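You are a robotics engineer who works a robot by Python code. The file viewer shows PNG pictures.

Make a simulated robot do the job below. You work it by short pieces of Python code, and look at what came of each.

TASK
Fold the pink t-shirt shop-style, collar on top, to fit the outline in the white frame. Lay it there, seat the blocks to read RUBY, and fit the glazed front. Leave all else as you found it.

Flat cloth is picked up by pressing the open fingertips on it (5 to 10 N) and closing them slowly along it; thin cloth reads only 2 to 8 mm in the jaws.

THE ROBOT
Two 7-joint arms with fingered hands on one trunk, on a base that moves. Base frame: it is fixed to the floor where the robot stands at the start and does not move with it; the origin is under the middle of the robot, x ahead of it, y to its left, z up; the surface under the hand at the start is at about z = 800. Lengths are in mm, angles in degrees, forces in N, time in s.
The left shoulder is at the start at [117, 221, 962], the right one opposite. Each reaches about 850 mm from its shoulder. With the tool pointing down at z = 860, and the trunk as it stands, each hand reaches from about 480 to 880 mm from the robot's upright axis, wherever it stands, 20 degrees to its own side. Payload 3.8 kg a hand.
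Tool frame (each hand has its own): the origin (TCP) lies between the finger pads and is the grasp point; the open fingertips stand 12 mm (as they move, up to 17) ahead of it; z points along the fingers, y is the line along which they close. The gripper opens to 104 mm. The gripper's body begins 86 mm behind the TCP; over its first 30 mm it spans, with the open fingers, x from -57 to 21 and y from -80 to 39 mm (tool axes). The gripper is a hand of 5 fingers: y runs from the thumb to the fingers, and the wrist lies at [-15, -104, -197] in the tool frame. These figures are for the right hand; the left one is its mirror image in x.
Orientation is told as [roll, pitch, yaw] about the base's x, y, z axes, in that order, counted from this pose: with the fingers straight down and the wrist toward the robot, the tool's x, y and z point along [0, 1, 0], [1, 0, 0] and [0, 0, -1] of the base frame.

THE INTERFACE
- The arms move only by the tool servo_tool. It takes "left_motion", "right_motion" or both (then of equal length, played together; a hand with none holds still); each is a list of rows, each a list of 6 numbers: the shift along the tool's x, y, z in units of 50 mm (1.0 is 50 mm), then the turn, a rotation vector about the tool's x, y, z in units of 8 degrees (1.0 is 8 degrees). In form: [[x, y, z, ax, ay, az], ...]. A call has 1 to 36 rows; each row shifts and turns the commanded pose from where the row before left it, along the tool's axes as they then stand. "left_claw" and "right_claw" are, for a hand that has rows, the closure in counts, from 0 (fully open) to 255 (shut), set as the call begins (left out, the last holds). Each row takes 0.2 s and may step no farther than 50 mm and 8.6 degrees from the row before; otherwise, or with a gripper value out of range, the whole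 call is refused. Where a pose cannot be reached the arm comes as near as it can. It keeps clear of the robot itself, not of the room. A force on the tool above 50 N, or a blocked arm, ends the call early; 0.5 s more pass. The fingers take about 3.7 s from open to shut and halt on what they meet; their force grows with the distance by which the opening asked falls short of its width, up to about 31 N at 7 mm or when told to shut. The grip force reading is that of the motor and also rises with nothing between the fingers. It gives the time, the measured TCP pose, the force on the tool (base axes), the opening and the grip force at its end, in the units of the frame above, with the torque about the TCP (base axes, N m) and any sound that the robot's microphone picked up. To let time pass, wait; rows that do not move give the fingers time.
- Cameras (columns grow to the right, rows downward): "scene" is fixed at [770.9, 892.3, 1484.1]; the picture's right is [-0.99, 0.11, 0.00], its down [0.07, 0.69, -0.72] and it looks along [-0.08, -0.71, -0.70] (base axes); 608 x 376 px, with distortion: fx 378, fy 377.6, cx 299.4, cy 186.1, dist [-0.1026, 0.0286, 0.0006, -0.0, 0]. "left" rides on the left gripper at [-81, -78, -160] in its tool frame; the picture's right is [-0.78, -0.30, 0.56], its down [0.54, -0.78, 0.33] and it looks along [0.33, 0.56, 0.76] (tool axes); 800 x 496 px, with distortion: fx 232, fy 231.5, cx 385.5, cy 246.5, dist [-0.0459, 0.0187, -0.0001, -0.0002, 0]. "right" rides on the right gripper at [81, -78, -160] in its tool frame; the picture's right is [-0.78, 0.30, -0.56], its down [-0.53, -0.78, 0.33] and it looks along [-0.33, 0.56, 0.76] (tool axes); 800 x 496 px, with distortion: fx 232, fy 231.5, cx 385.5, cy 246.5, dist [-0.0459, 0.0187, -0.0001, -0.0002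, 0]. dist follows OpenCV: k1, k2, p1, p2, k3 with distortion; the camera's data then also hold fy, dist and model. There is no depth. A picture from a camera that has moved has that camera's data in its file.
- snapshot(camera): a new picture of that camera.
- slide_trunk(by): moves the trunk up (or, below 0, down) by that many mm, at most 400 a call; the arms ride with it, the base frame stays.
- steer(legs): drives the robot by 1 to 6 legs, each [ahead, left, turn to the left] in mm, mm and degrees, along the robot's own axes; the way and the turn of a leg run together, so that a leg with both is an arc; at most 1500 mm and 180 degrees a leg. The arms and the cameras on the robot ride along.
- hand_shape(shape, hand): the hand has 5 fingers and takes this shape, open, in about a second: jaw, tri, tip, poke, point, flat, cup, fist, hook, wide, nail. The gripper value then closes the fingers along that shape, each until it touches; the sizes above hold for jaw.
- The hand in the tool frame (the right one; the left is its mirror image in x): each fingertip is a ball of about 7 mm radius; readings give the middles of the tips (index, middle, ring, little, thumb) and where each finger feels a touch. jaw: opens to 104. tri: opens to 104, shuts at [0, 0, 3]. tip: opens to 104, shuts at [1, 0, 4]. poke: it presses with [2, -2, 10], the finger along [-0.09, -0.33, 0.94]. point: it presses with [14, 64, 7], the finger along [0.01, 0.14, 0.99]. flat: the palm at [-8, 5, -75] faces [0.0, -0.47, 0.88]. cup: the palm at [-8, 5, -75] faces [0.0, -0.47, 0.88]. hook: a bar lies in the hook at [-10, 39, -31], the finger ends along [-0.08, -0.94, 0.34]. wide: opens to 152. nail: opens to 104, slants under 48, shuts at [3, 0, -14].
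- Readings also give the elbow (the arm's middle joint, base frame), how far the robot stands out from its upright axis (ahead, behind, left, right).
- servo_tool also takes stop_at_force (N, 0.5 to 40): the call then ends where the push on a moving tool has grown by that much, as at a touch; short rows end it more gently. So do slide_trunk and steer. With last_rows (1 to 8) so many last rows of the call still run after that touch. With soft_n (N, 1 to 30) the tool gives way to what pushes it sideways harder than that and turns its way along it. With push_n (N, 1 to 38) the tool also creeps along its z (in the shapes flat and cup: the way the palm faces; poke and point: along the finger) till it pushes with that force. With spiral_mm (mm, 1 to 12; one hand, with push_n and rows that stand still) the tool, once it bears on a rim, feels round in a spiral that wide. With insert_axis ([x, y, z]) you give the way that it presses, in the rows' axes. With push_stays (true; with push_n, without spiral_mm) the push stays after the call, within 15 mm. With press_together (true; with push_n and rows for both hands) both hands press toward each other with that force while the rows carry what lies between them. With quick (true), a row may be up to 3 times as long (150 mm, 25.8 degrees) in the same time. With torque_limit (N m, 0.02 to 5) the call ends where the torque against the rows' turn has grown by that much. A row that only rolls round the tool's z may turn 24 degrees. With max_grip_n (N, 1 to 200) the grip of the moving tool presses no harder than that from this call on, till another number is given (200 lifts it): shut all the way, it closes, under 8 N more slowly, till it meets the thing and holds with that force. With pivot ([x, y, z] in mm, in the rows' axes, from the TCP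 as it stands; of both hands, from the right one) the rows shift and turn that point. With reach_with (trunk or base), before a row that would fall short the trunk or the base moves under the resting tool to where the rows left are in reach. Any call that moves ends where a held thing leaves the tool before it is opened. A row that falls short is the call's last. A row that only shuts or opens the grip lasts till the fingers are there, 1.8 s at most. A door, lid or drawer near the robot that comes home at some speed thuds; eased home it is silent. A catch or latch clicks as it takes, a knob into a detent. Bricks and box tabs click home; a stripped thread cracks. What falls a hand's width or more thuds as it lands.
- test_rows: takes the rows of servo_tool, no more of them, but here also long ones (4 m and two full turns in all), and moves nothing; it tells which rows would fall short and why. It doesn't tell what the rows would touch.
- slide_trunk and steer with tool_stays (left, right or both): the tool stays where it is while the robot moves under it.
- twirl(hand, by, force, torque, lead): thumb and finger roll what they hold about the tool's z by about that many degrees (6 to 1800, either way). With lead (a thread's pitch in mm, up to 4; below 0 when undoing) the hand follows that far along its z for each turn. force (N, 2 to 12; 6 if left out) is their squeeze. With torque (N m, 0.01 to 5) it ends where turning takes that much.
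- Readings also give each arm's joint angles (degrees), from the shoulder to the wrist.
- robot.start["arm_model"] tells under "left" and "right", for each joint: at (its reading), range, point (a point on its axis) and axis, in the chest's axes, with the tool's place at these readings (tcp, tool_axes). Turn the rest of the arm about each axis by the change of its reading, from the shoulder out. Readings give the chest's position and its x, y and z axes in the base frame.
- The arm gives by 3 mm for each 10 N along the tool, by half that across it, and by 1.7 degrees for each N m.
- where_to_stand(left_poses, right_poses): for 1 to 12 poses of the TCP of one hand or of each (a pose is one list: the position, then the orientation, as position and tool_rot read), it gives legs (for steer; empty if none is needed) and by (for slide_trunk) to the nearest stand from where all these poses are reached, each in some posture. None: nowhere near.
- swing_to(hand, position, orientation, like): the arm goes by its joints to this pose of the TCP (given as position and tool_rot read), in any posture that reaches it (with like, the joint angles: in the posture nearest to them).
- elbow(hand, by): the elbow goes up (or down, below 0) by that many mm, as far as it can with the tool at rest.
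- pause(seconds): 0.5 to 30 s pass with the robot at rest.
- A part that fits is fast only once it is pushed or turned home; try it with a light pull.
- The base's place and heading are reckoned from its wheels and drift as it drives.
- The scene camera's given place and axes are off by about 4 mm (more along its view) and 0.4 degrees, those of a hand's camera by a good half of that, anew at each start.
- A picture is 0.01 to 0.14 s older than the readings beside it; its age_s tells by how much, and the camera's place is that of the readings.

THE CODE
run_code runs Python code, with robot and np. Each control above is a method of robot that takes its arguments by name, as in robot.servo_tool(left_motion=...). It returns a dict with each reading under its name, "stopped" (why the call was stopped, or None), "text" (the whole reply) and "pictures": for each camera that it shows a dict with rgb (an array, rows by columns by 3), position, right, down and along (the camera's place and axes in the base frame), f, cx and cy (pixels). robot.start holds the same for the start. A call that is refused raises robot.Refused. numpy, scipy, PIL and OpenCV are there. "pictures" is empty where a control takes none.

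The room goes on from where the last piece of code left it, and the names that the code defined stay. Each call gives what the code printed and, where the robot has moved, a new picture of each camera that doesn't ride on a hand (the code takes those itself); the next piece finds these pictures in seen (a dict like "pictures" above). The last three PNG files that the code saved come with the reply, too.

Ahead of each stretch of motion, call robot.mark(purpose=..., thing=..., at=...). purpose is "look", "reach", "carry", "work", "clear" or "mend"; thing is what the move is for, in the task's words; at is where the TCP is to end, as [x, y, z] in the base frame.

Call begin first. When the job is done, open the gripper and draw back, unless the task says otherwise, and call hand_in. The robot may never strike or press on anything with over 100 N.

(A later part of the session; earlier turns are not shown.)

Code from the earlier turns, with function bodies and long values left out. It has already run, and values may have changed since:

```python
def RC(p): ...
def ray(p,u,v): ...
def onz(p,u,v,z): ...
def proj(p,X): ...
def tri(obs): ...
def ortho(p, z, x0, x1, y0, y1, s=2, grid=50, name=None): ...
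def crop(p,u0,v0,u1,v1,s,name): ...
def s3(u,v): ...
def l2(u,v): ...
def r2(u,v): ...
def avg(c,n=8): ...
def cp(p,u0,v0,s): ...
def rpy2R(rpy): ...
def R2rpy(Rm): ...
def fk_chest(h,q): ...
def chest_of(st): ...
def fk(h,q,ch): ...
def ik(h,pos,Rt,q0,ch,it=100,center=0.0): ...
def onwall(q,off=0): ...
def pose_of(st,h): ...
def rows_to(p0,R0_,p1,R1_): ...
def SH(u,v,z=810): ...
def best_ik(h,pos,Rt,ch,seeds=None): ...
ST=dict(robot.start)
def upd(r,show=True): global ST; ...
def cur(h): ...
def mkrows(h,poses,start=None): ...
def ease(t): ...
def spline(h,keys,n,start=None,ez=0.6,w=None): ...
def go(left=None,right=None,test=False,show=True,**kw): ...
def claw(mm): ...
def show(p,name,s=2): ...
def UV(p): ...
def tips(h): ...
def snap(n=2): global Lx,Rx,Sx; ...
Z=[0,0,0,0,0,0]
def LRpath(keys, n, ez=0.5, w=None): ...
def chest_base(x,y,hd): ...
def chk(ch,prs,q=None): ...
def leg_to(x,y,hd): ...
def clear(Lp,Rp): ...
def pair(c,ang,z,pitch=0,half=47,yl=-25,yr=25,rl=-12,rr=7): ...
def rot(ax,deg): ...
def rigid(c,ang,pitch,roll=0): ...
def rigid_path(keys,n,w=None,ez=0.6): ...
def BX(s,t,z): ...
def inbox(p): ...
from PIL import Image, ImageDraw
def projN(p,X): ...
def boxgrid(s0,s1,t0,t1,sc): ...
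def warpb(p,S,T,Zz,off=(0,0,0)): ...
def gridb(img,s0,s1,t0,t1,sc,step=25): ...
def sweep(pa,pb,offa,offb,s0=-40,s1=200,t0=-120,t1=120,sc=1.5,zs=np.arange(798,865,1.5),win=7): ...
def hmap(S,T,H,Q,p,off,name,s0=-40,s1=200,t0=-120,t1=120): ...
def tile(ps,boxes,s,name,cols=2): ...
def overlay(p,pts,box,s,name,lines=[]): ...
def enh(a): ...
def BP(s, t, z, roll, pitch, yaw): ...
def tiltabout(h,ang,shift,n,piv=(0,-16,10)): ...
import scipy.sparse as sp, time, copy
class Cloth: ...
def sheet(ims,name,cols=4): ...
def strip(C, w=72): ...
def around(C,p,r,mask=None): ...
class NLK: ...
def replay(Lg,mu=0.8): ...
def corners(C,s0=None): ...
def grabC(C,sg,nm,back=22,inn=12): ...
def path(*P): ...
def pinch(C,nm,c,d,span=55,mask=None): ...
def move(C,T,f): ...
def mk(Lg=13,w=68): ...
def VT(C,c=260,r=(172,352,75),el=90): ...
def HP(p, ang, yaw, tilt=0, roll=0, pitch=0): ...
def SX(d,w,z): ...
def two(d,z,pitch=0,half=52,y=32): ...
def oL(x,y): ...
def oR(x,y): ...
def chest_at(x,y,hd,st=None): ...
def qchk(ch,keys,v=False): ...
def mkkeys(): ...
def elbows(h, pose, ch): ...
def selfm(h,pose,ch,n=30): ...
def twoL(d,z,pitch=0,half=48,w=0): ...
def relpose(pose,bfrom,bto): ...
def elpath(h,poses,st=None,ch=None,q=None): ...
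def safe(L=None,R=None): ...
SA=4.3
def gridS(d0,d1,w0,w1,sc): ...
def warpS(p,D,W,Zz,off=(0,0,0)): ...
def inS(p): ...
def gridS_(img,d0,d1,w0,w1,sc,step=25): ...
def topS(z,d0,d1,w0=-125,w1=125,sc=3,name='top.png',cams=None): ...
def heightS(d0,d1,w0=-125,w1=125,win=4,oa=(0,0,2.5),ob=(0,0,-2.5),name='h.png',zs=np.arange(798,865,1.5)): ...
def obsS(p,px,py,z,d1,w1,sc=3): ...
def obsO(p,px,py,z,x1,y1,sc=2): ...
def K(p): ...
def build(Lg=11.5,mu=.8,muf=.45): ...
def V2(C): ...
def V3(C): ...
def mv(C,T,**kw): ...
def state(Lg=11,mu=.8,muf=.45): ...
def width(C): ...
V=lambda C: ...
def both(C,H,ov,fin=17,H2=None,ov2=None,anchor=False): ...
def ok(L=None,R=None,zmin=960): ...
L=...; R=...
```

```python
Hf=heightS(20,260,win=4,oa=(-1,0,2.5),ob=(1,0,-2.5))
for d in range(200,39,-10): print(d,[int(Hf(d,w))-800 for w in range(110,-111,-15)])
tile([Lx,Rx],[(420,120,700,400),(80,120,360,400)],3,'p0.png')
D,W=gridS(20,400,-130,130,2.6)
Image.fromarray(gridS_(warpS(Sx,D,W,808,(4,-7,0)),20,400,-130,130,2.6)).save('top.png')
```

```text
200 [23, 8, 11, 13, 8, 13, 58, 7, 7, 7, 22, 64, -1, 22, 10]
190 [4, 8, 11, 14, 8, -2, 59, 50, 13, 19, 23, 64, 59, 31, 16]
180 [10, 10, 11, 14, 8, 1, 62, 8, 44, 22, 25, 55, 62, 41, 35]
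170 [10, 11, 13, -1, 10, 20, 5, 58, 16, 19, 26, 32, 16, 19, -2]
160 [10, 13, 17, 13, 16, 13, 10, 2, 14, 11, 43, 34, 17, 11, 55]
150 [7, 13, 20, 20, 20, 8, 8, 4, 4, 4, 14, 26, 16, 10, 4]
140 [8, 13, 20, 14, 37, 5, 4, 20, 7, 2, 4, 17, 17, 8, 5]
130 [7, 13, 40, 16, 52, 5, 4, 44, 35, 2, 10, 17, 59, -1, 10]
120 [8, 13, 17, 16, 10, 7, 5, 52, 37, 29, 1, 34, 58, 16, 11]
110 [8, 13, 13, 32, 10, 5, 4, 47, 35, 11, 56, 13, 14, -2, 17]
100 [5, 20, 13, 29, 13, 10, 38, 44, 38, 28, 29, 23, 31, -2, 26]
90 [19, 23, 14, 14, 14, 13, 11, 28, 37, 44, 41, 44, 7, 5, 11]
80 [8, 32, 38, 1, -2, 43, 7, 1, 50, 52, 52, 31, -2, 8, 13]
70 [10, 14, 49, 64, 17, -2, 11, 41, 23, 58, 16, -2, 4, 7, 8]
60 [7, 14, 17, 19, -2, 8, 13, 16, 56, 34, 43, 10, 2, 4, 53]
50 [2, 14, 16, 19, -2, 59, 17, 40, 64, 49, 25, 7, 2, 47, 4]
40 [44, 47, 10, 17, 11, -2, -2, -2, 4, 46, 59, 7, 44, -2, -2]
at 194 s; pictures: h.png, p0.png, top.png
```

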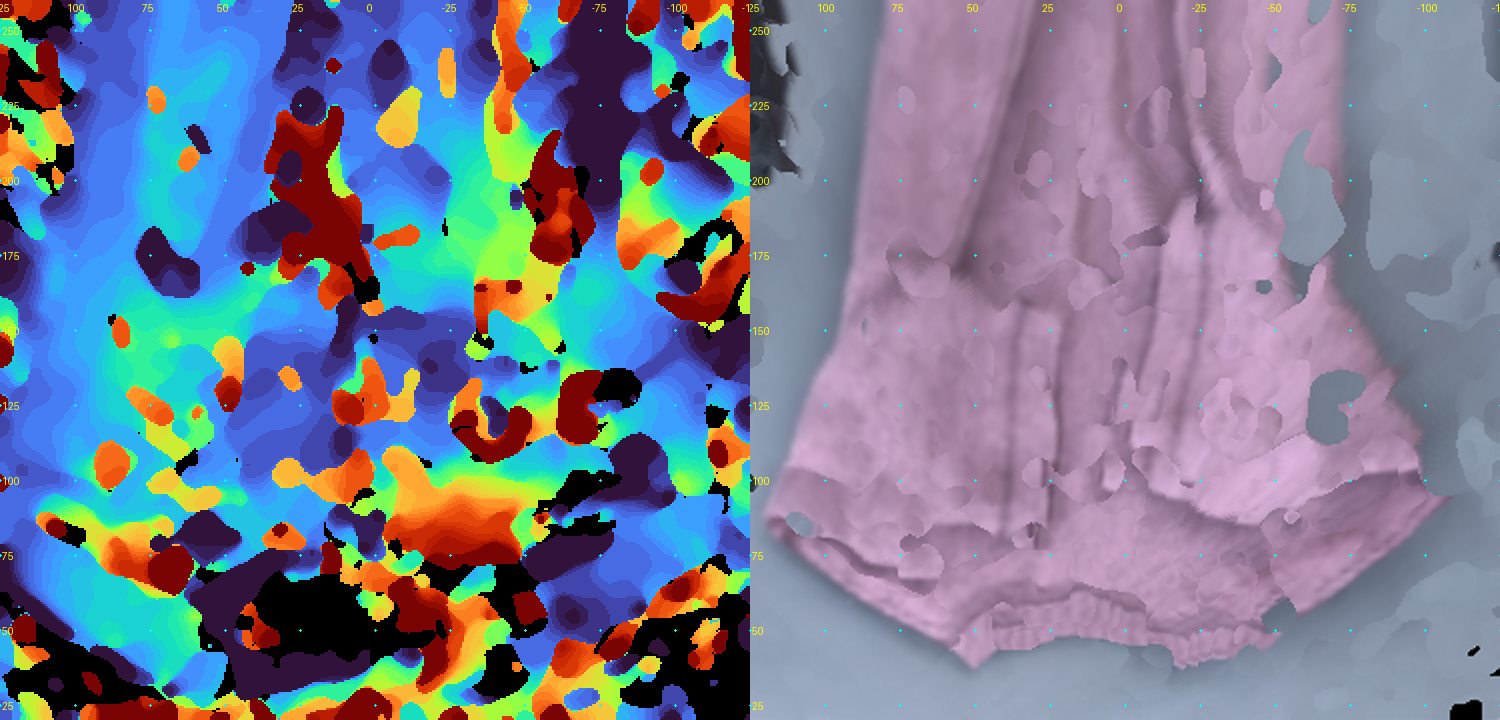

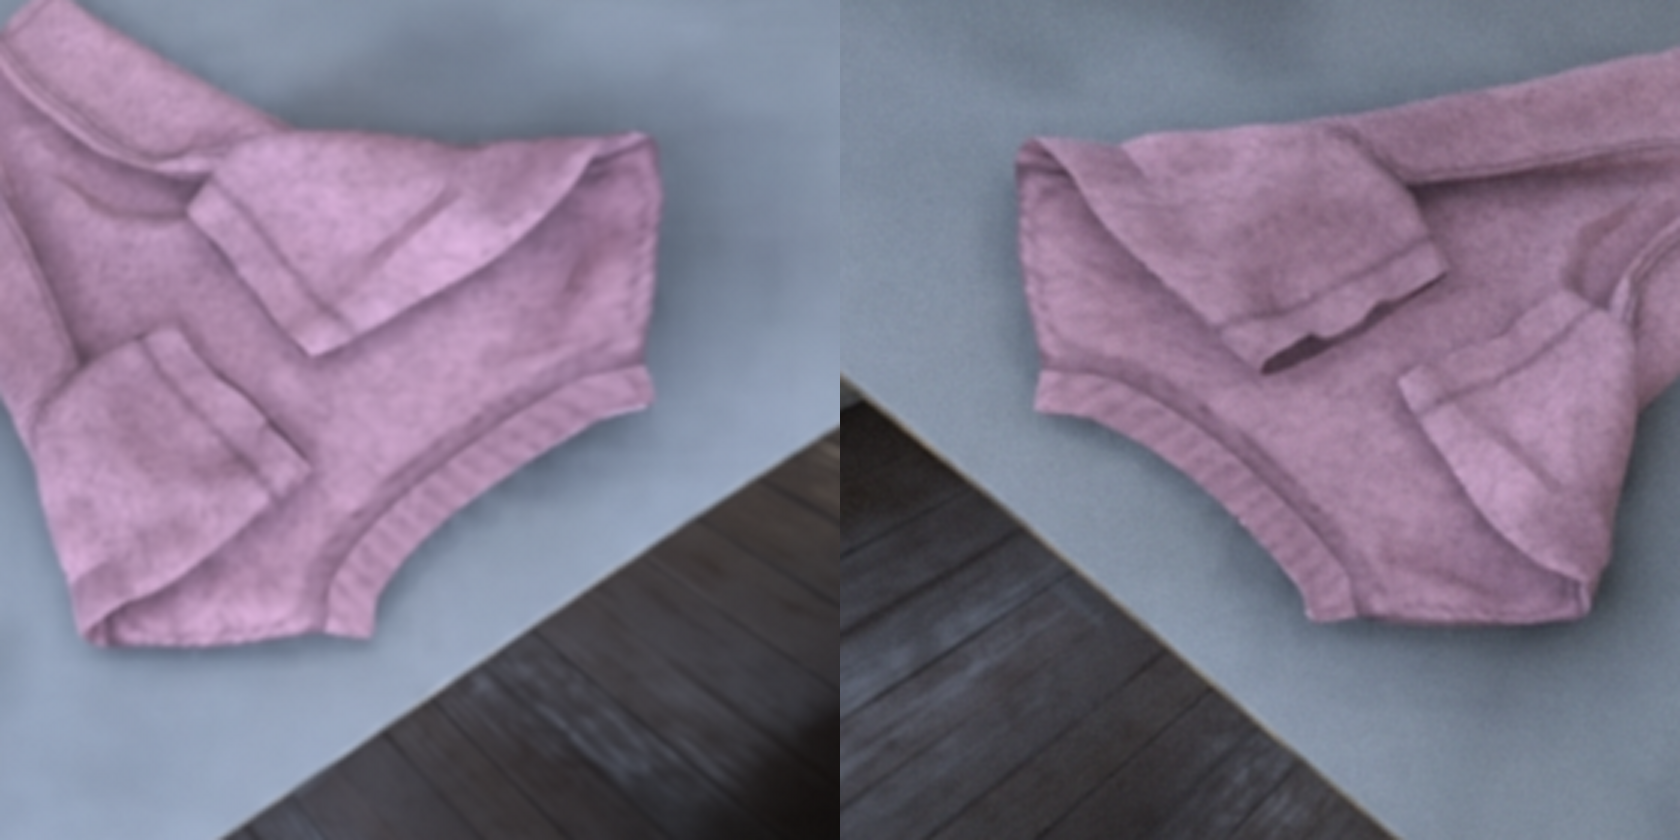

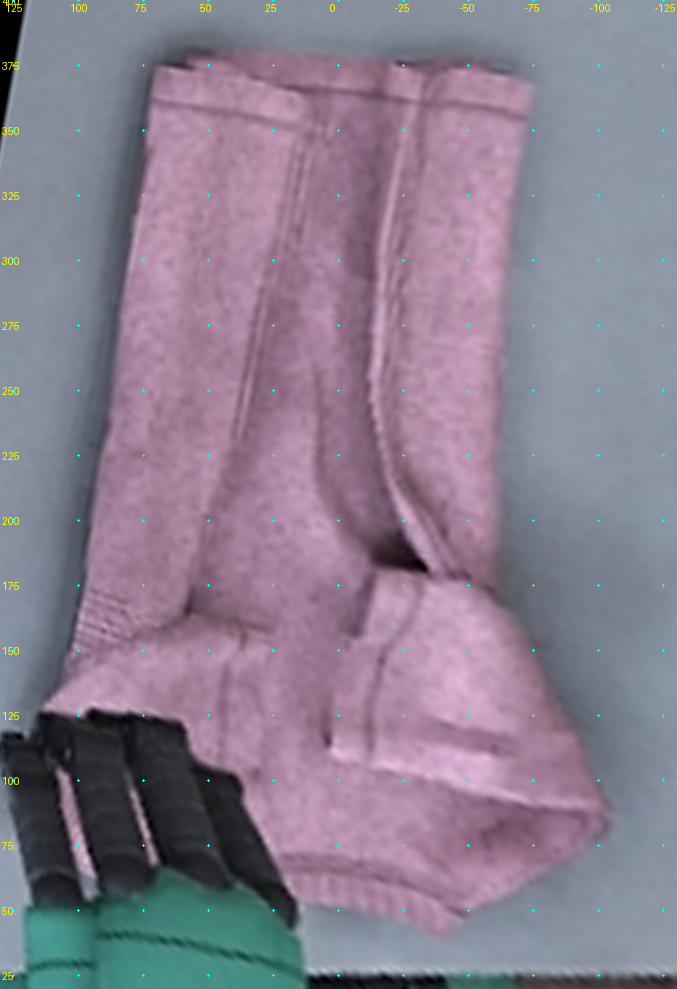

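```python
oL=lambda x,y:(Lx,420+(x+.5)/3-.5,120+(y+.5)/3-.5); oR=lambda x,y:(Rx,80+(x-840+.5)/3-.5,120+(y+.5)/3-.5)
for nm,a,b in (('Lwing top',(84,636),(1033,137)),('Lwing low',(100,647),(1015,160)),('Rwing top',(640,131),(1598,585)),('Rwing low',(658,150),(1585,617)),
 ('Lcuff top',(312,467),(1263,374)),('Lcuff bot',(177,327),(1448,271)),('Rcuff top',(314,356),(1397,377)),('Rcuff bot',(187,209),(1567,291)),
 ('Lneck',(373,637),(1035,411)),('Rneck',(653,406),(1312,621)),('Larmpit',(80,362),(1410,186)),('Lneckbase',(325,632),(1040,367)),('Rneckbase',(645,366),(1358,615))):
    X,res=tri([oL(*a),oR(*b)]); print(nm,inS(X),res)
```

```text
Lwing top [ 86.7 120.3 807. ] [0.1, 0.1]
Lwing low [ 81.1 119.1 801.3] [1.0, 1.0]
Rwing top [ 94.  -97.  833.4] [1.7, 1.7]
Rwing low [  90.5 -103.7  818.2] [0.3, 0.3]
Lcuff top [ 83.7  25.  803.7] [1.2, 1.2]
Lcuff bot [154.9  20.1 807.9] [0.2, 0.2]
Rcuff top [110.2  -1.9 810.4] [0.5, 0.5]
Rcuff bot [183.4 -14.8 818.4] [2.2, 2.2]
Lneck [ 36.5  49.3 801.6] [0.7, 0.7]
Rneck [ 40.6 -43.6 812.6] [0.8, 0.8]
Larmpit [171.   56.1 808.1] [1.1, 1.1]
Lneckbase [ 44.5  58.5 803.7] [0.6, 0.6]
Rneckbase [ 49.  -51.2 813.3] [0.7, 0.7]
at 194 s; pictures: none, as the robot has not moved
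```

```python
def state2(Lg=11,mu=.8,muf=.45):
    C=Cloth(Lg=Lg,mu=mu,muf=muf); C.K=NLK(C,Lg)
    for i,(a,t) in enumerate(C.m):
        sg=np.sign(t); p=np.array([a,abs(t)]); A=np.array([0,62.]); B=np.array([318,108.]); u=(B-A)/np.linalg.norm(B-A); n=np.array([-u[1],u[0]])
        s_,q=(p-A)@u,(p-A)@n; r=4
        if q<=0: z=2
        elif q<np.pi*r: z=2+r-r*np.cos(q/r); q=r*np.sin(q/r)
        else: z=2+2*r; q=-(q-np.pi*r)
        P=A+s_*u+q*n; C.x[i]=(385-P[0],sg*P[1],z)
    C.run(.5)
    tg={**pinch(C,'L',(100,92),(1,-.25)),**pinch(C,'R',(105,-90),(1,.25))}; C.run(.4,**tg); return C
def mv2(C,T,h,P):
    c=(C.pins[h+'t'][2]+C.pins[h+'f'][2])/2; f=path(c,*P); st={k:C.pins[k][2]-c for k in (h+'t',h+'f')}
    C.run(T,**{k:(lambda u,k=k:f(u)+st[k]) for k in st})
ims=[]
for Lg,mu in ((11,.8),(13,.5)):
    C2=state2(Lg,mu)
    for H,ov,fin in ((80,25,22),(70,40,18)):
        C=copy.deepcopy(C2)
        mv2(C,1.6,'R',[(120,-55,H*.85),(128,ov,H),(120,ov-5,H*.58),(108,-fin,16)]); C.pins.pop('Rt'); C.pins.pop('Rf'); C.run(.3); ims.append(V(C))
        mv2(C,1.6,'L',[(115,55,H*.85),(123,-ov,H),(115,5-ov,H*.58),(104,fin,20)]); C.pins={}; C.run(.5); ims.append(V(C)); print(Lg,H,ov,width(C))
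sheet(ims,'sim.png')
```

```text
11 80 25 ([(-57, 51), (-77, 69), (-80, 75), (-74, 74)], 39)
11 70 40 ([(-49, 48), (-51, 62), (-37, 73), (-36, 74)], 38)
13 80 25 ([(-105, 111), (-99, 94), (-83, 86), (-72, 72)], 26)
13 70 40 ([(-109, 33), (-93, 59), (-74, 61), (-61, 62)], 38)
at 194 s; pictures: sim.png
```

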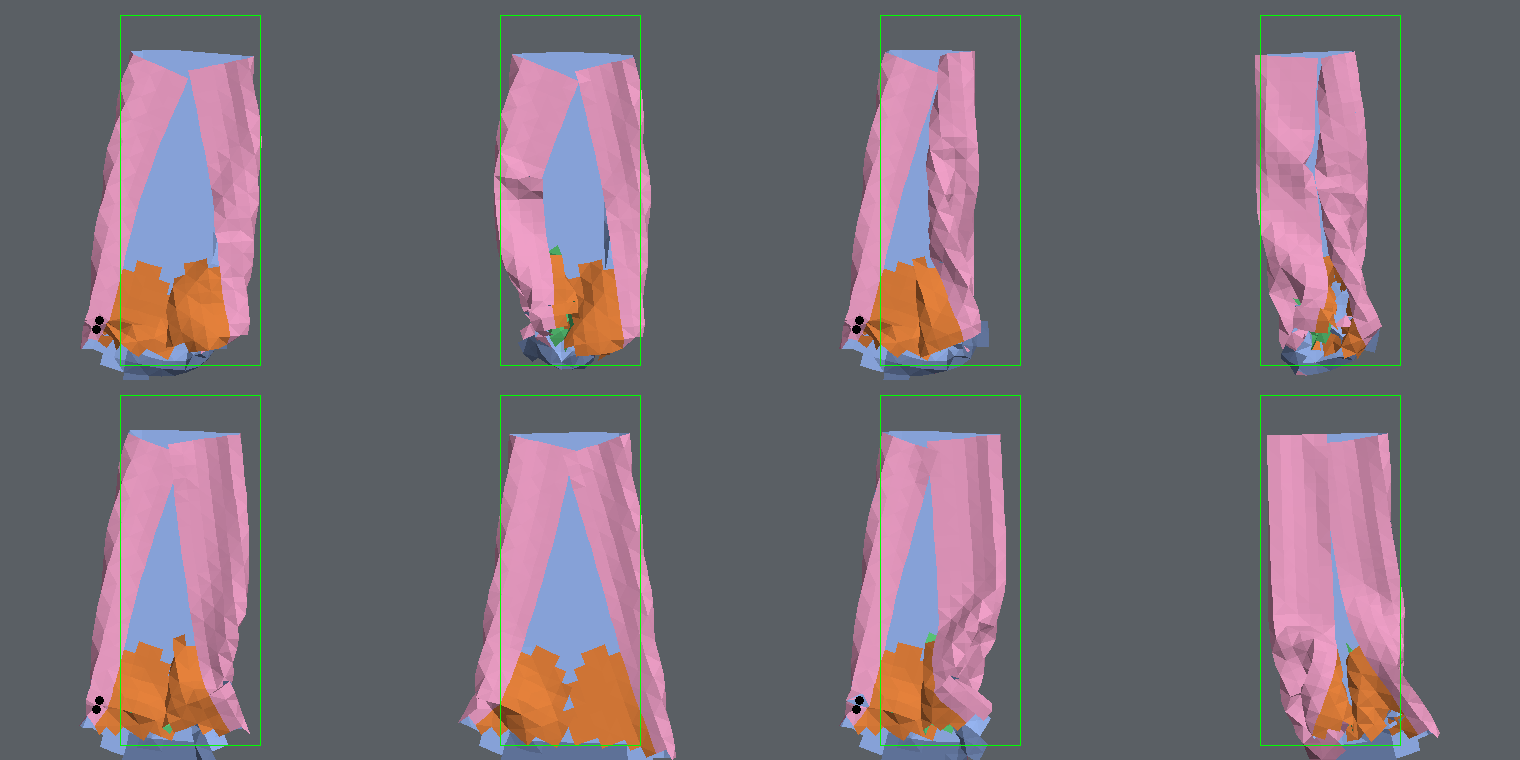

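```python
Lg_=HP(SX(112,71,832),SA,-82,0,0,0); Rg_=HP(SX(131,-52,827),SA,82,0,0,0)
L=spline('left',[(SX(114,85,885),HP([0,0,0],SA,-60)[1]),(Lg_[0]+[0,0,22],Lg_[1]),Lg_],12)
R=spline('right',[(SX(126,-68,880),HP([0,0,0],SA,60)[1]),(Rg_[0]+[0,0,22],Rg_[1]),Rg_],12)
print(ok(L,R),clear(L,R)); t=go(L,R,test=True)['text']
E,Qs,e=elpath('right',R); print(E.round()[::2])
E,Qs,e=elpath('left',L); print(E.round()[::2])
```

```text
left err 0.0 lowest elbow [211. 828. 930.] max y 851.0 end [211. 828. 930.] q end [ 99.  54. -62. 102. 113. -82. -46.] max q4 122.0
right err 0.0 lowest elbow [487.  72. 896.] max y 75.0 end [487.  72. 896.] q end [ 95.  33. -60. 108.  82. -77.  -1.] max q4 126.0
hands 55
NOT OK
False [120, 128, 139, 141, 124, 107, 91, 77, 64, 57, 55, 55]
every row is in reach
left fingertips at the last pose, as now bent (base frame): [[507.0, 569.0, 828.0], [524.0, 572.0, 829.0], [541.0, 575.0, 832.0], [556.0, 576.0, 844.0], [501.0, 624.0, 829.0]]
right fingertips at the last pose, as now bent (base frame): [[530.0, 502.0, 822.0], [547.0, 501.0, 822.0], [563.0, 501.0, 825.0], [578.0, 502.0, 838.0], [532.0, 447.0, 823.0]]
left_motion max step 20.5 8.0
right_motion max step 19.8 7.5
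[[ 478.   43. 1025.]
 [ 483.   42.  998.]
 [ 487.   47.  968.]
 [ 490.   57.  944.]
 [ 491.   69.  925.]
 [ 490.   75.  908.]]
[[143. 851. 966.]
 [149. 850. 963.]
 [163. 847. 959.]
 [184. 840. 953.]
 [204. 832. 947.]
 [215. 827. 939.]]
at 194 s; pictures: scene
```

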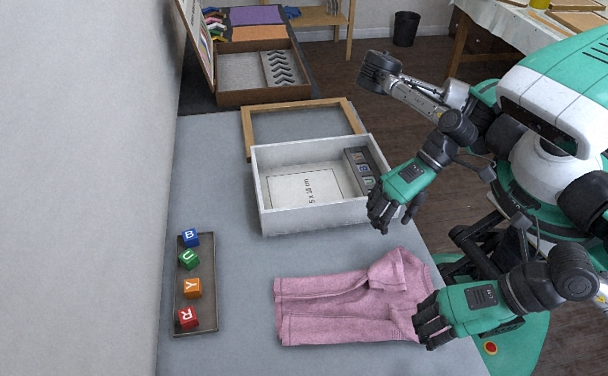

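```python
robot.mark(purpose='mend',thing='pink t-shirt',at=Lg_[0].round().tolist())
r=robot.elbow(hand='right',by=60); upd(r)
L=spline('left',[(SX(112,76,880),Lg_[1])],10,ez=.2); R=spline('right',[(SX(131,-57,878),Rg_[1])],10,ez=.2)
if ok(L,R):
    r=go(L,R,left_claw=claw(44),right_claw=claw(44)); snap(3)
    topS(812,10,260)
```

```text
t 194.9 stopped: None
  left [506.2, 644.6, 899.1] [-1.4, -3.1, -7.4] F [-0.1, -0.1, -0.2] gap 41.2 gf 0.1 el [142.0, 851.0, 967.0] q [109.4, 69.0, -62.8, 122.5, 82.8, -75.9, 31.6]
  right [522.6, 422.0, 894.5] [1.1, -3.8, 20.2] F [-0.4, 0.2, 0.1] gap 41.9 gf 0.0 el [452.0, 36.0, 1089.0] q [145.0, 39.5, -96.9, 126.6, 77.9, -80.4, 85.3]
 extra {'stops so far': 1}
left err 0.0 lowest elbow [198. 835. 949.] max y 851.0 end [218. 826. 951.] q end [106.  53. -62.  99. 116. -87. -44.] max q4 121.0
right err 0.0 lowest elbow [ 469.   45. 1059.] max y 45.0 end [ 469.   45. 1059.] q end [137.  39. -99. 106. 113. -54.  -5.] max q4 126.0
hands 64
t 197.4 stopped: None
  left [505.7, 601.6, 880.7] [0.4, -0.1, -77.7] F [-0.5, -0.2, -0.7] gap 44.2 gf 0.0 el [216.9, 826.2, 950.9] q [105.3, 53.4, -61.8, 99.0, 116.2, -86.6, -44.4]
  right [533.9, 470.0, 878.2] [0.1, 0.0, 86.4] F [-0.6, 0.2, 0.0] gap 44.6 gf 0.0 el [479.9, 45.8, 1024.0] q [126.8, 39.2, -87.5, 106.2, 105.8, -60.9, -2.7]
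 extra {"left joints allow a turn about the tool's z of": [120.0, -230.0], "right joints allow a turn about the tool's z of": [200.0, -140.0], 'stops so far': 1}
at 197 s; pictures: scene, top.png
```

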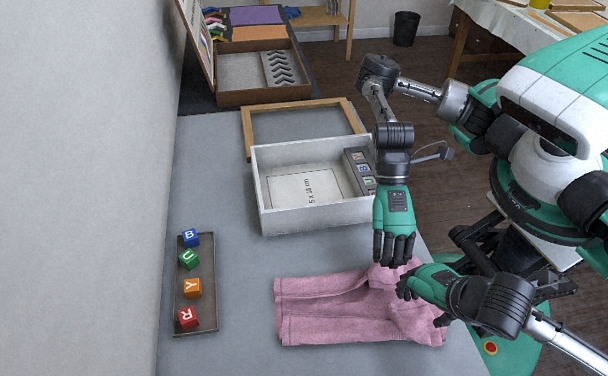

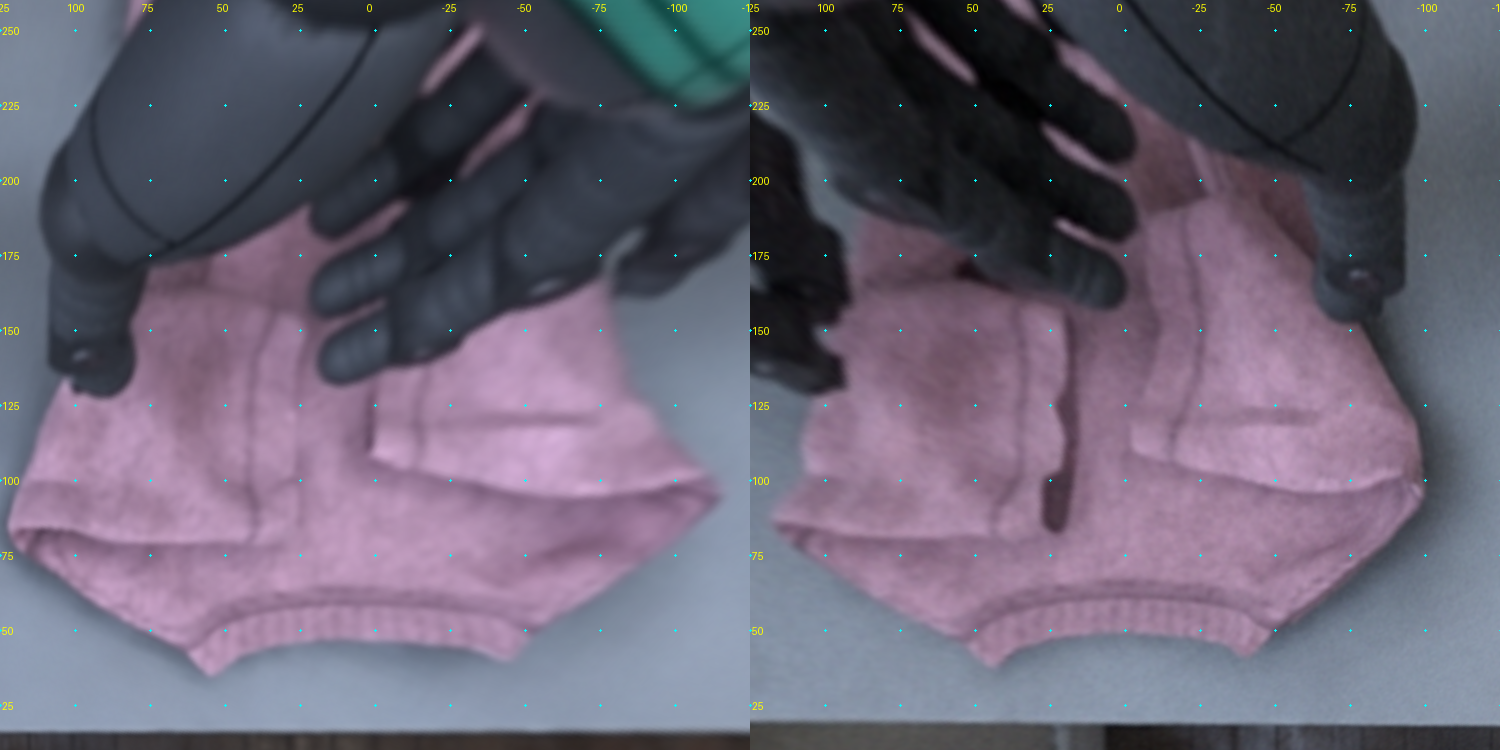

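```python
Lg_=HP(SX(108,73,824),SA,-82); Rg_=HP(SX(124,-55,819),SA,82)
L=spline('left',[Lg_],5); R=spline('right',[Rg_],5)
if ok(L,R):
    r=go(L,R)
    r=robot.servo_tool(left_motion=[Z]*4,right_motion=[Z]*4,push_n=6); upd(r)
    snap(2); A1=(Lx,Rx)
    rows=[[0,-2.75/50,0,0,0,0]]*8+[Z]*2
    r=robot.servo_tool(left_motion=rows,right_motion=rows,left_claw=255,right_claw=255,push_n=6); upd(r)
    print(r['left_fingertips'],r['right_fingertips'])
    snap(3)
    tile([A1[0],A1[1],Lx,Rx],[(300,170,620,450),(180,170,500,450)]*2,2.4,'p0.png'); topS(814,10,260)
```

```text
left err 0.0 lowest elbow [206. 829. 926.] max y 829.0 end [206. 829. 926.] q end [ 97.  55. -61. 103. 112. -82. -46.] max q4 103.0
right err 0.0 lowest elbow [ 482.   42. 1006.] max y 45.0 end [ 482.   42. 1006.] q end [123.  40. -93. 110. 100. -54.  -1.] max q4 110.0
hands 59
t 198.9 stopped: None
  left [502.2, 598.4, 823.5] [-0.1, 0.1, -77.5] F [-0.3, -0.2, -0.2] gap 44.2 gf 0.0 el [205.0, 830.1, 929.2] q [98.7, 55.7, -63.2, 102.9, 112.8, -81.3, -46.4]
  right [528.1, 471.7, 819.2] [0.1, 0.0, 86.2] F [-0.6, 0.2, 0.2] gap 44.6 gf 0.1 el [482.1, 41.9, 1004.2] q [123.0, 40.2, -92.4, 110.3, 99.6, -54.4, -0.6]
 extra {"left joints allow a turn about the tool's z of": [130.0, -220.0], "right joints allow a turn about the tool's z of": [190.0, -160.0], 'stops so far': 1}
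t 200.2 stopped: None
  left [502.1, 597.9, 816.5] [0.0, -0.1, -77.5] F [-0.7, 0.2, 5.1] gap 43.9 gf 0.0 el [203.1, 830.9, 927.1] q [97.7, 55.9, -63.3, 103.1, 112.4, -80.4, -47.0]
  right [527.8, 471.6, 811.5] [0.0, -0.2, 86.2] F [-0.1, 0.5, 4.7] gap 45.2 gf 0.1 el [482.9, 41.0, 1000.0] q [122.1, 40.3, -92.8, 110.5, 98.5, -53.5, -0.5]
 extra {'left_mean force': [-0.43, -0.06, 1.89], 'right_mean force': [-0.38, 0.29, 1.73], "left joints allow a turn about the tool's z of": [130.0, -220.0], "right joints allow a turn about the tool's z of": [190.0, -160.0], 'stops so far': 1}
t 202.7 stopped: None
  left [496.9, 618.2, 817.5] [0.1, -0.2, -77.7] F [-0.2, -3.7, 5.4] gap 1.0 gf 30.8 el [192.0, 836.1, 926.9] q [96.9, 58.3, -62.1, 102.5, 113.7, -81.8, -49.8]
  right [526.1, 450.6, 812.3] [-0.1, -0.3, 86.3] F [-0.8, 2.2, 5.9] gap 1.0 gf 31.2 el [475.1, 21.1, 996.9] q [121.7, 44.7, -92.1, 113.7, 99.0, -54.2, -1.9]
 extra {'left_mean force': [0.31, -4.1, 6.54], 'right_mean force': [-0.54, 2.43, 6.43], "left joints allow a turn about the tool's z of": [130.0, -220.0], "right joints allow a turn about the tool's z of": [200.0, -160.0], 'stops so far': 1}
[[-6.1, 13.8, 4.1], [11.2, 11.0, 4.7], [27.5, 3.3, -1.3], [43.3, 3.7, -11.7], [-0.3, -5.1, 3.9]] [[5.1, 14.2, 4.4], [-10.3, 10.9, 4.9], [-26.4, 4.8, 0.3], [-42.2, 7.3, -12.2], [0.2, -2.8, 2.8]]
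at 204 s; pictures: scene, p0.png, top.png
```

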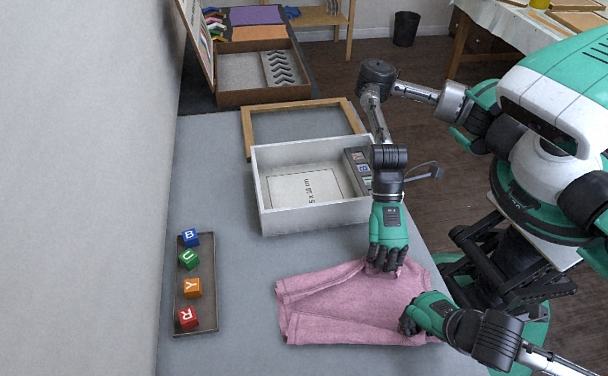

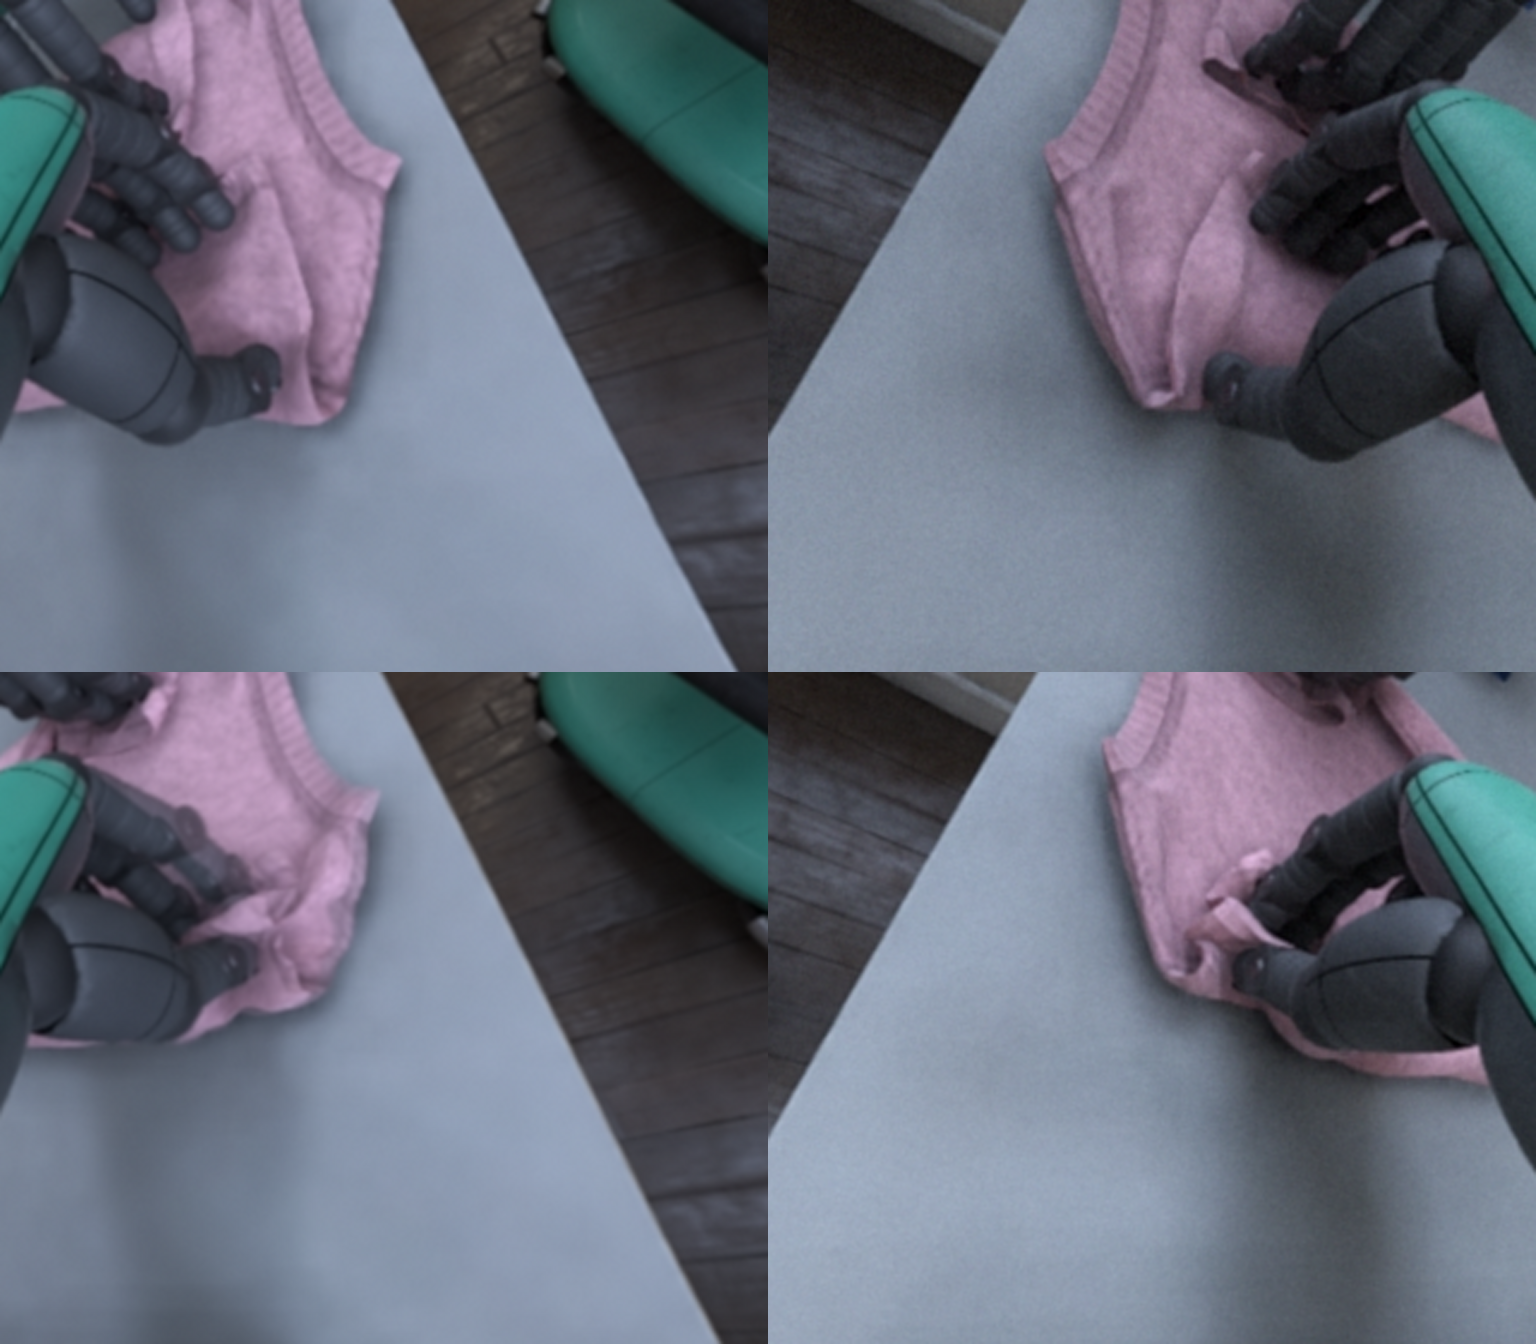

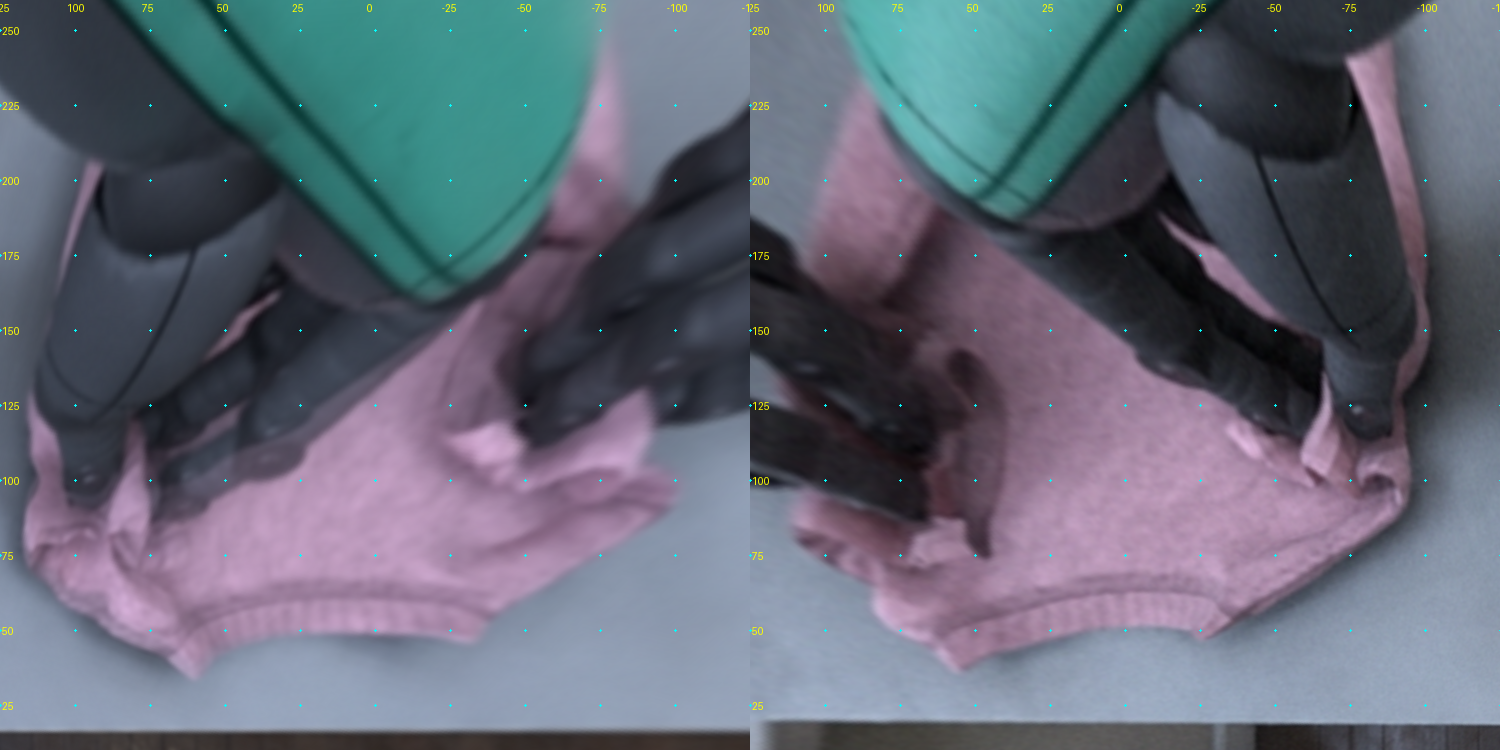

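```python
robot.mark(purpose='mend',thing='pink t-shirt',at=SX(132,6,826).round().tolist())
print(inS(cur('left')[0]),inS(cur('right')[0]))
R=spline('right',[HP(SX(122,-70,838),SA,82,0,3),HP(SX(128,-38,860),SA,82,0,10),HP(SX(132,-2,850),SA,82,0,17),HP(SX(132,9,829),SA,82,0,20)],10)
Lh=[cur('left')]*10
if ok(Lh,R):
    r=go(None,R); snap(3)
    tile([Lx,Rx],[(300,130,620,450),(180,130,500,450)],2.4,'p0.png'); crop(Sx,260,225,460,365,6,'Sc.png')
```

```text
[104.2  93.2 817.5] [120.7 -76.2 812.3]
left err 0.0 lowest elbow [191. 835. 927.] max y 835.0 end [191. 835. 927.] q end [ 97.  58. -62. 102. 114. -82. -50.] max q4 102.0
right err 0.0 lowest elbow [486.  46. 975.] max y 46.0 end [486.  46. 975.] q end [116.  39. -91. 109.  98. -34.  -3.] max q4 114.0
hands 40
NOT OK
at 204 s; pictures: none, as the robot has not moved
```

```python
import inspect
snap(2)
print({k:ST[k] for k in ST if k not in ('text',)})
tile([Lx,Rx],[(100,100,700,496)]*2,2,'a.png',1)
crop(Sx,250,120,520,320,4,'b.png')
topS(803,-10,420,-160,160,2,'c.png',cams=(Lx,Rx,Sx))
```

```text
{'stopped': None, 'time_s': 202.7, 'left_position': [496.9, 618.2, 817.5], 'left_tool_rot': [0.1, -0.2, -77.7], 'left_force': [-0.2, -3.7, 5.4], 'left_wrist_torque': [-0.03, -0.06, -0.02], 'left_finger_gap': 1.0, 'left_grasp_force': 30.8, 'left_shape': 'jaw', 'left_fingertips': [[-6.1, 13.8, 4.1], [11.2, 11.0, 4.7], [27.5, 3.3, -1.3], [43.3, 3.7, -11.7], [-0.3, -5.1, 3.9]], 'left_joint angles': [96.9, 58.3, -62.1, 102.5, 113.7, -81.8, -49.8], 'left_elbow': [192.0, 836.1, 926.9], 'right_position': [526.1, 450.6, 812.3], 'right_tool_rot': [-0.1, -0.3, 86.3], 'right_force': [-0.8, 2.2, 5.9], 'right_wrist_torque': [0.07, -0.11, 0.0], 'right_finger_gap': 1.0, 'right_grasp_force': 31.2, 'right_shape': 'jaw', 'right_fingertips':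 [[5.1, 14.2, 4.4], [-10.3, 10.9, 4.9], [-26.4, 4.8, 0.3], [-42.2, 7.3, -12.2], [0.2, -2.8, 2.8]], 'right_joint angles': [121.7, 44.7, -92.1, 113.7, 99.0, -54.2, -1.9], 'right_elbow': [475.1, 21.1, 996.9], 'trunk travel left (down, up)': [-68.0, 388.0], 'robot x, y, heading': [34.8, 317.0, 15.7], 'stands out': [600.0, 340.0, 530.0, 470.0], 'chest position': [112.2, 339.5, 975.5], 'chest axes': [[0.8904, 0.2503, -0.3803], [-0.2705, 0.9627, 0.0002], [0.3662, 0.1026, 0.9249]], 'pictures': {'scene': {'position': array([ 770.9,  892.3, 1484.1]), 'right': array([-0.9942,  0.1077,  0.    ]), 'down': array([ 0.075 ,  0.6923, -0.7177]), 'along': array([-0.0773, -0.7135, -0.6963]), 'f': 378.0, 'cx': 299.4, 'cy': 186.1, 'fy': 377.6, 'dist': array([-0.1026,  0.0286,  0.0006, -0.    ,  0.    ]), 'model': 'radial', 'age_s': 0.047, 'rgb': array([[[189, 194, 198],
        [189, 191, 196],
        [192, 197, 203],
        ...,
        [178, 182, 172],
        [172, 176, 166],
        [180, 180, 172]],

       [[186, 189, 194],
        [188, 189, 195],
        [192, 193, 200],
        ...,
        [177, 182, 174],
        [177, 180, 172],
        [180, 183, 175]],

       [[191, 194, 201],
        [189, 192, 200],
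        [191, 192, 200],
        ...,
        [184, 185, 179],
        [184, 186, 180],
        [182, 186, 179]],

       ...,

       [[159, 158, 163],
        [155, 156, 162],
        [157, 160, 162],
        ...,
        [ 72,  59,  59],
        [ 74,  60,  60],
        [ 75,  62,  62]],

       [[163, 162, 167],
        [158, 161, 166],
        [157, 160, 164],
        ...,
        [ 67,  54,  52],
        [ 70,  56,  55],
        [ 69,  54,  54]],

       [[169, 166, 171],
        [163, 163, 167],
        [158, 160, 163],
        ...,
        [ 66,  52,  49],
        [ 71,  58,  58],
        [ 66,  52,  52]]], shape=(376, 608, 3), dtype=uint8)}, 'right': {'position': array([ 417.4,  147.2, 1184. ]), 'right': array([ 0.2956, -0.7794,  0.5523]), 'down': array([-0.7829, -0.529 , -0.3275]), 'along': array([ 0.5475, -0.3356, -0.7666]), 'f': 232.0, 'cx': 385.5, 'cy': 246.5, 'fy': 231.5, 'dist': array([-0.0459,  0.0187, -0.0001, -0.0002,  0.    ]), 'model': 'radial', 'age_s': 0.035, 'rgb': array([[[193, 161, 189],
        [184, 152, 179],
        [184, 152, 181],
        ...,
        [181, 185, 194],
        [175, 184, 192],
        [178, 185, 193]],

       [[188, 157, 186],
        [183, 152, 181],
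        [182, 151, 180],
        ...,
        [179, 182, 192],
        [181, 183, 191],
        [181, 183, 191]],

       [[181, 151, 180],
        [183, 152, 180],
        [180, 148, 176],
        ...,
        [174, 179, 187],
        [179, 183, 189],
        [179, 184, 192]],

       ...,

       [[ 99, 100, 113],
        [101, 100, 113],
        [102, 103, 112],
        ...,
        [ 51,  52,  65],
        [ 49,  50,  63],
        [ 47,  48,  60]],

       [[ 97,  98, 111],
        [ 96,  98, 108],
        [101, 102, 109],
        ...,
        [ 52,  53,  63],
        [ 51,  51,  61],
        [ 51,  52,  62]],

       [[ 99,  99, 110],
        [102, 103, 111],
        [102, 103, 111],
        ...,
        [ 51,  54,  63],
        [ 47,  50,  59],
        [ 45,  51,  58]]], shape=(496, 800, 3), dtype=uint8)}, 'left': {'position': array([ 332.3,  353. , 1168.2]), 'right': array([-0.2925, -0.7761, -0.5586]), 'down': array([-0.7753,  0.5344, -0.3366]), 'along': array([ 0.5598,  0.3347, -0.758 ]), 'f': 232.0, 'cx': 385.5, 'cy': 246.5, 'fy': 231.5, 'dist': array([-0.0459,  0.0187, -0.0001, -0.0002,  0.    ]), 'model': 'radial', 'age_s': 0.024, 'rgb': array([[[154, 159, 170],
        [154, 159, 170],
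        [154, 159, 170],
        ...,
        [117, 129, 144],
        [117, 129, 144],
        [117, 129, 144]],

       [[155, 160, 170],
        [155, 160, 171],
        [155, 160, 171],
        ...,
        [117, 129, 143],
        [117, 129, 143],
        [116, 128, 142]],

       [[155, 160, 170],
        [154, 159, 170],
        [155, 160, 171],
        ...,
        [116, 128, 142],
        [117, 128, 142],
        [116, 127, 142]],

       ...,

       [[ 22,  23,  25],
        [ 22,  23,  26],
        [ 20,  22,  25],
        ...,
        [ 56, 128, 125],
        [ 56, 128, 125],
        [ 55, 127, 123]],

       [[ 21,  23,  25],
        [ 21,  23,  25],
        [ 22,  23,  26],
        ...,
        [ 57, 130, 127],
        [ 56, 129, 125],
        [ 56, 128, 124]],

       [[ 20,  22,  24],
        [ 21,  24,  26],
        [ 22,  24,  27],
        ...,
        [ 58, 130, 127],
        [ 57, 128, 125],
        [ 57, 128, 125]]], shape=(496, 800, 3), dtype=uint8)}}, 'arm_model': {'left': {'at': [-47.99, 79.96, 119.36, 115.41, 97.89, -99.51, 16.84], 'range': [[-66.0, 170.0], [-23.0, 147.0], [-147.0, 147.0], [2.0, 144.0], [-164.0, 164.0], [-115.0, 115.0], [-172.0, 172.0]], 'point': [[39.6, 151.9, 0.2], [39.6, 221.0, 0.2], [28.2, 307.2, -10.0], [10.9, 513.0, -6.1], [46.5, 511.3, 96.9], [121.3, 447.7, 297.2], [168.7, 447.8, 269.4]], 'axis': [[0.0001, -1.0, -0.0001], [0.6694, 0.0001, -0.7429], [0.1296, -0.9847, 0.1166], [0.9421, 0.0856, -0.3243], [-0.335, 0.2853, -0.898], [-0.1448, -0.9573, -0.2501], [-0.8628, -0.0015, 0.5055]], 'slides': [False, False, False, False, False, False, False], 'tcp': [293.6, 433.0, 155.4], 'tool_axes': [[-0.0017, 1.0, 0.0001], [0.923, 0.0015, 0.3849], [0.3849, 0.0008, -0.923]]}, 'right': {'at': [150.46, 14.46, -84.37, 94.53, -87.94, 95.93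, -99.39], 'range': [[-66.0, 170.0], [-23.0, 147.0], [-147.0, 147.0], [2.0, 144.0], [-164.0, 164.0], [-115.0, 115.0], [-172.0, 172.0]], 'point': [[39.6, -152.2, 0.1], [39.6, -221.2, 0.1], [81.4, -243.1, 74.0], [180.0, -265.6, 254.0], [194.1, -167.9, 300.2], [193.9, 50.8, 344.2], [241.0, 50.7, 315.7]], 'axis': [[0.0001, -1.0, -0.0001], [0.8702, 0.0001, -0.4927], [0.4771, -0.2497, 0.8426], [-0.8781, -0.0951, 0.469], [-0.0008, 0.9804, 0.1972], [-0.5098, 0.1693, -0.8435], [0.8558, -0.0007, -0.5173]], 'slides': [False, False, False, False, False, False, False], 'tcp': [364.3, 65.9, 200.0], 'tool_axes': [[0.0038, 1.0, 0.005], [0.9282, -0.0054, 0.3721], [0.3721, 0.0032, -0.9282]]}}, "left joints allow a turn about the tool's z of": [130.0, -220.0], "right joints allow a turn about the tool's z of": [200.0, -160.0], 'left_mean force': [0.31, -4.1, 6.54], 'right_mean force': [-0.54, 2.43, 6.43], 'left_touch': [None, None, [33.0, 45.8, -32.6], None, None], 'right_touch': [None, None, None, [-53.0, 35.5, -45.7], None], 'the right forearm leant on something, up to 26 N': '', 'stops so far': 1, 'stopped in row 15 (right hand)': 'the arm was blocked (forearm on something outside); the commanded pose is now the measured one'}
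at 204 s; pictures: a.png, b.png, c.png
```

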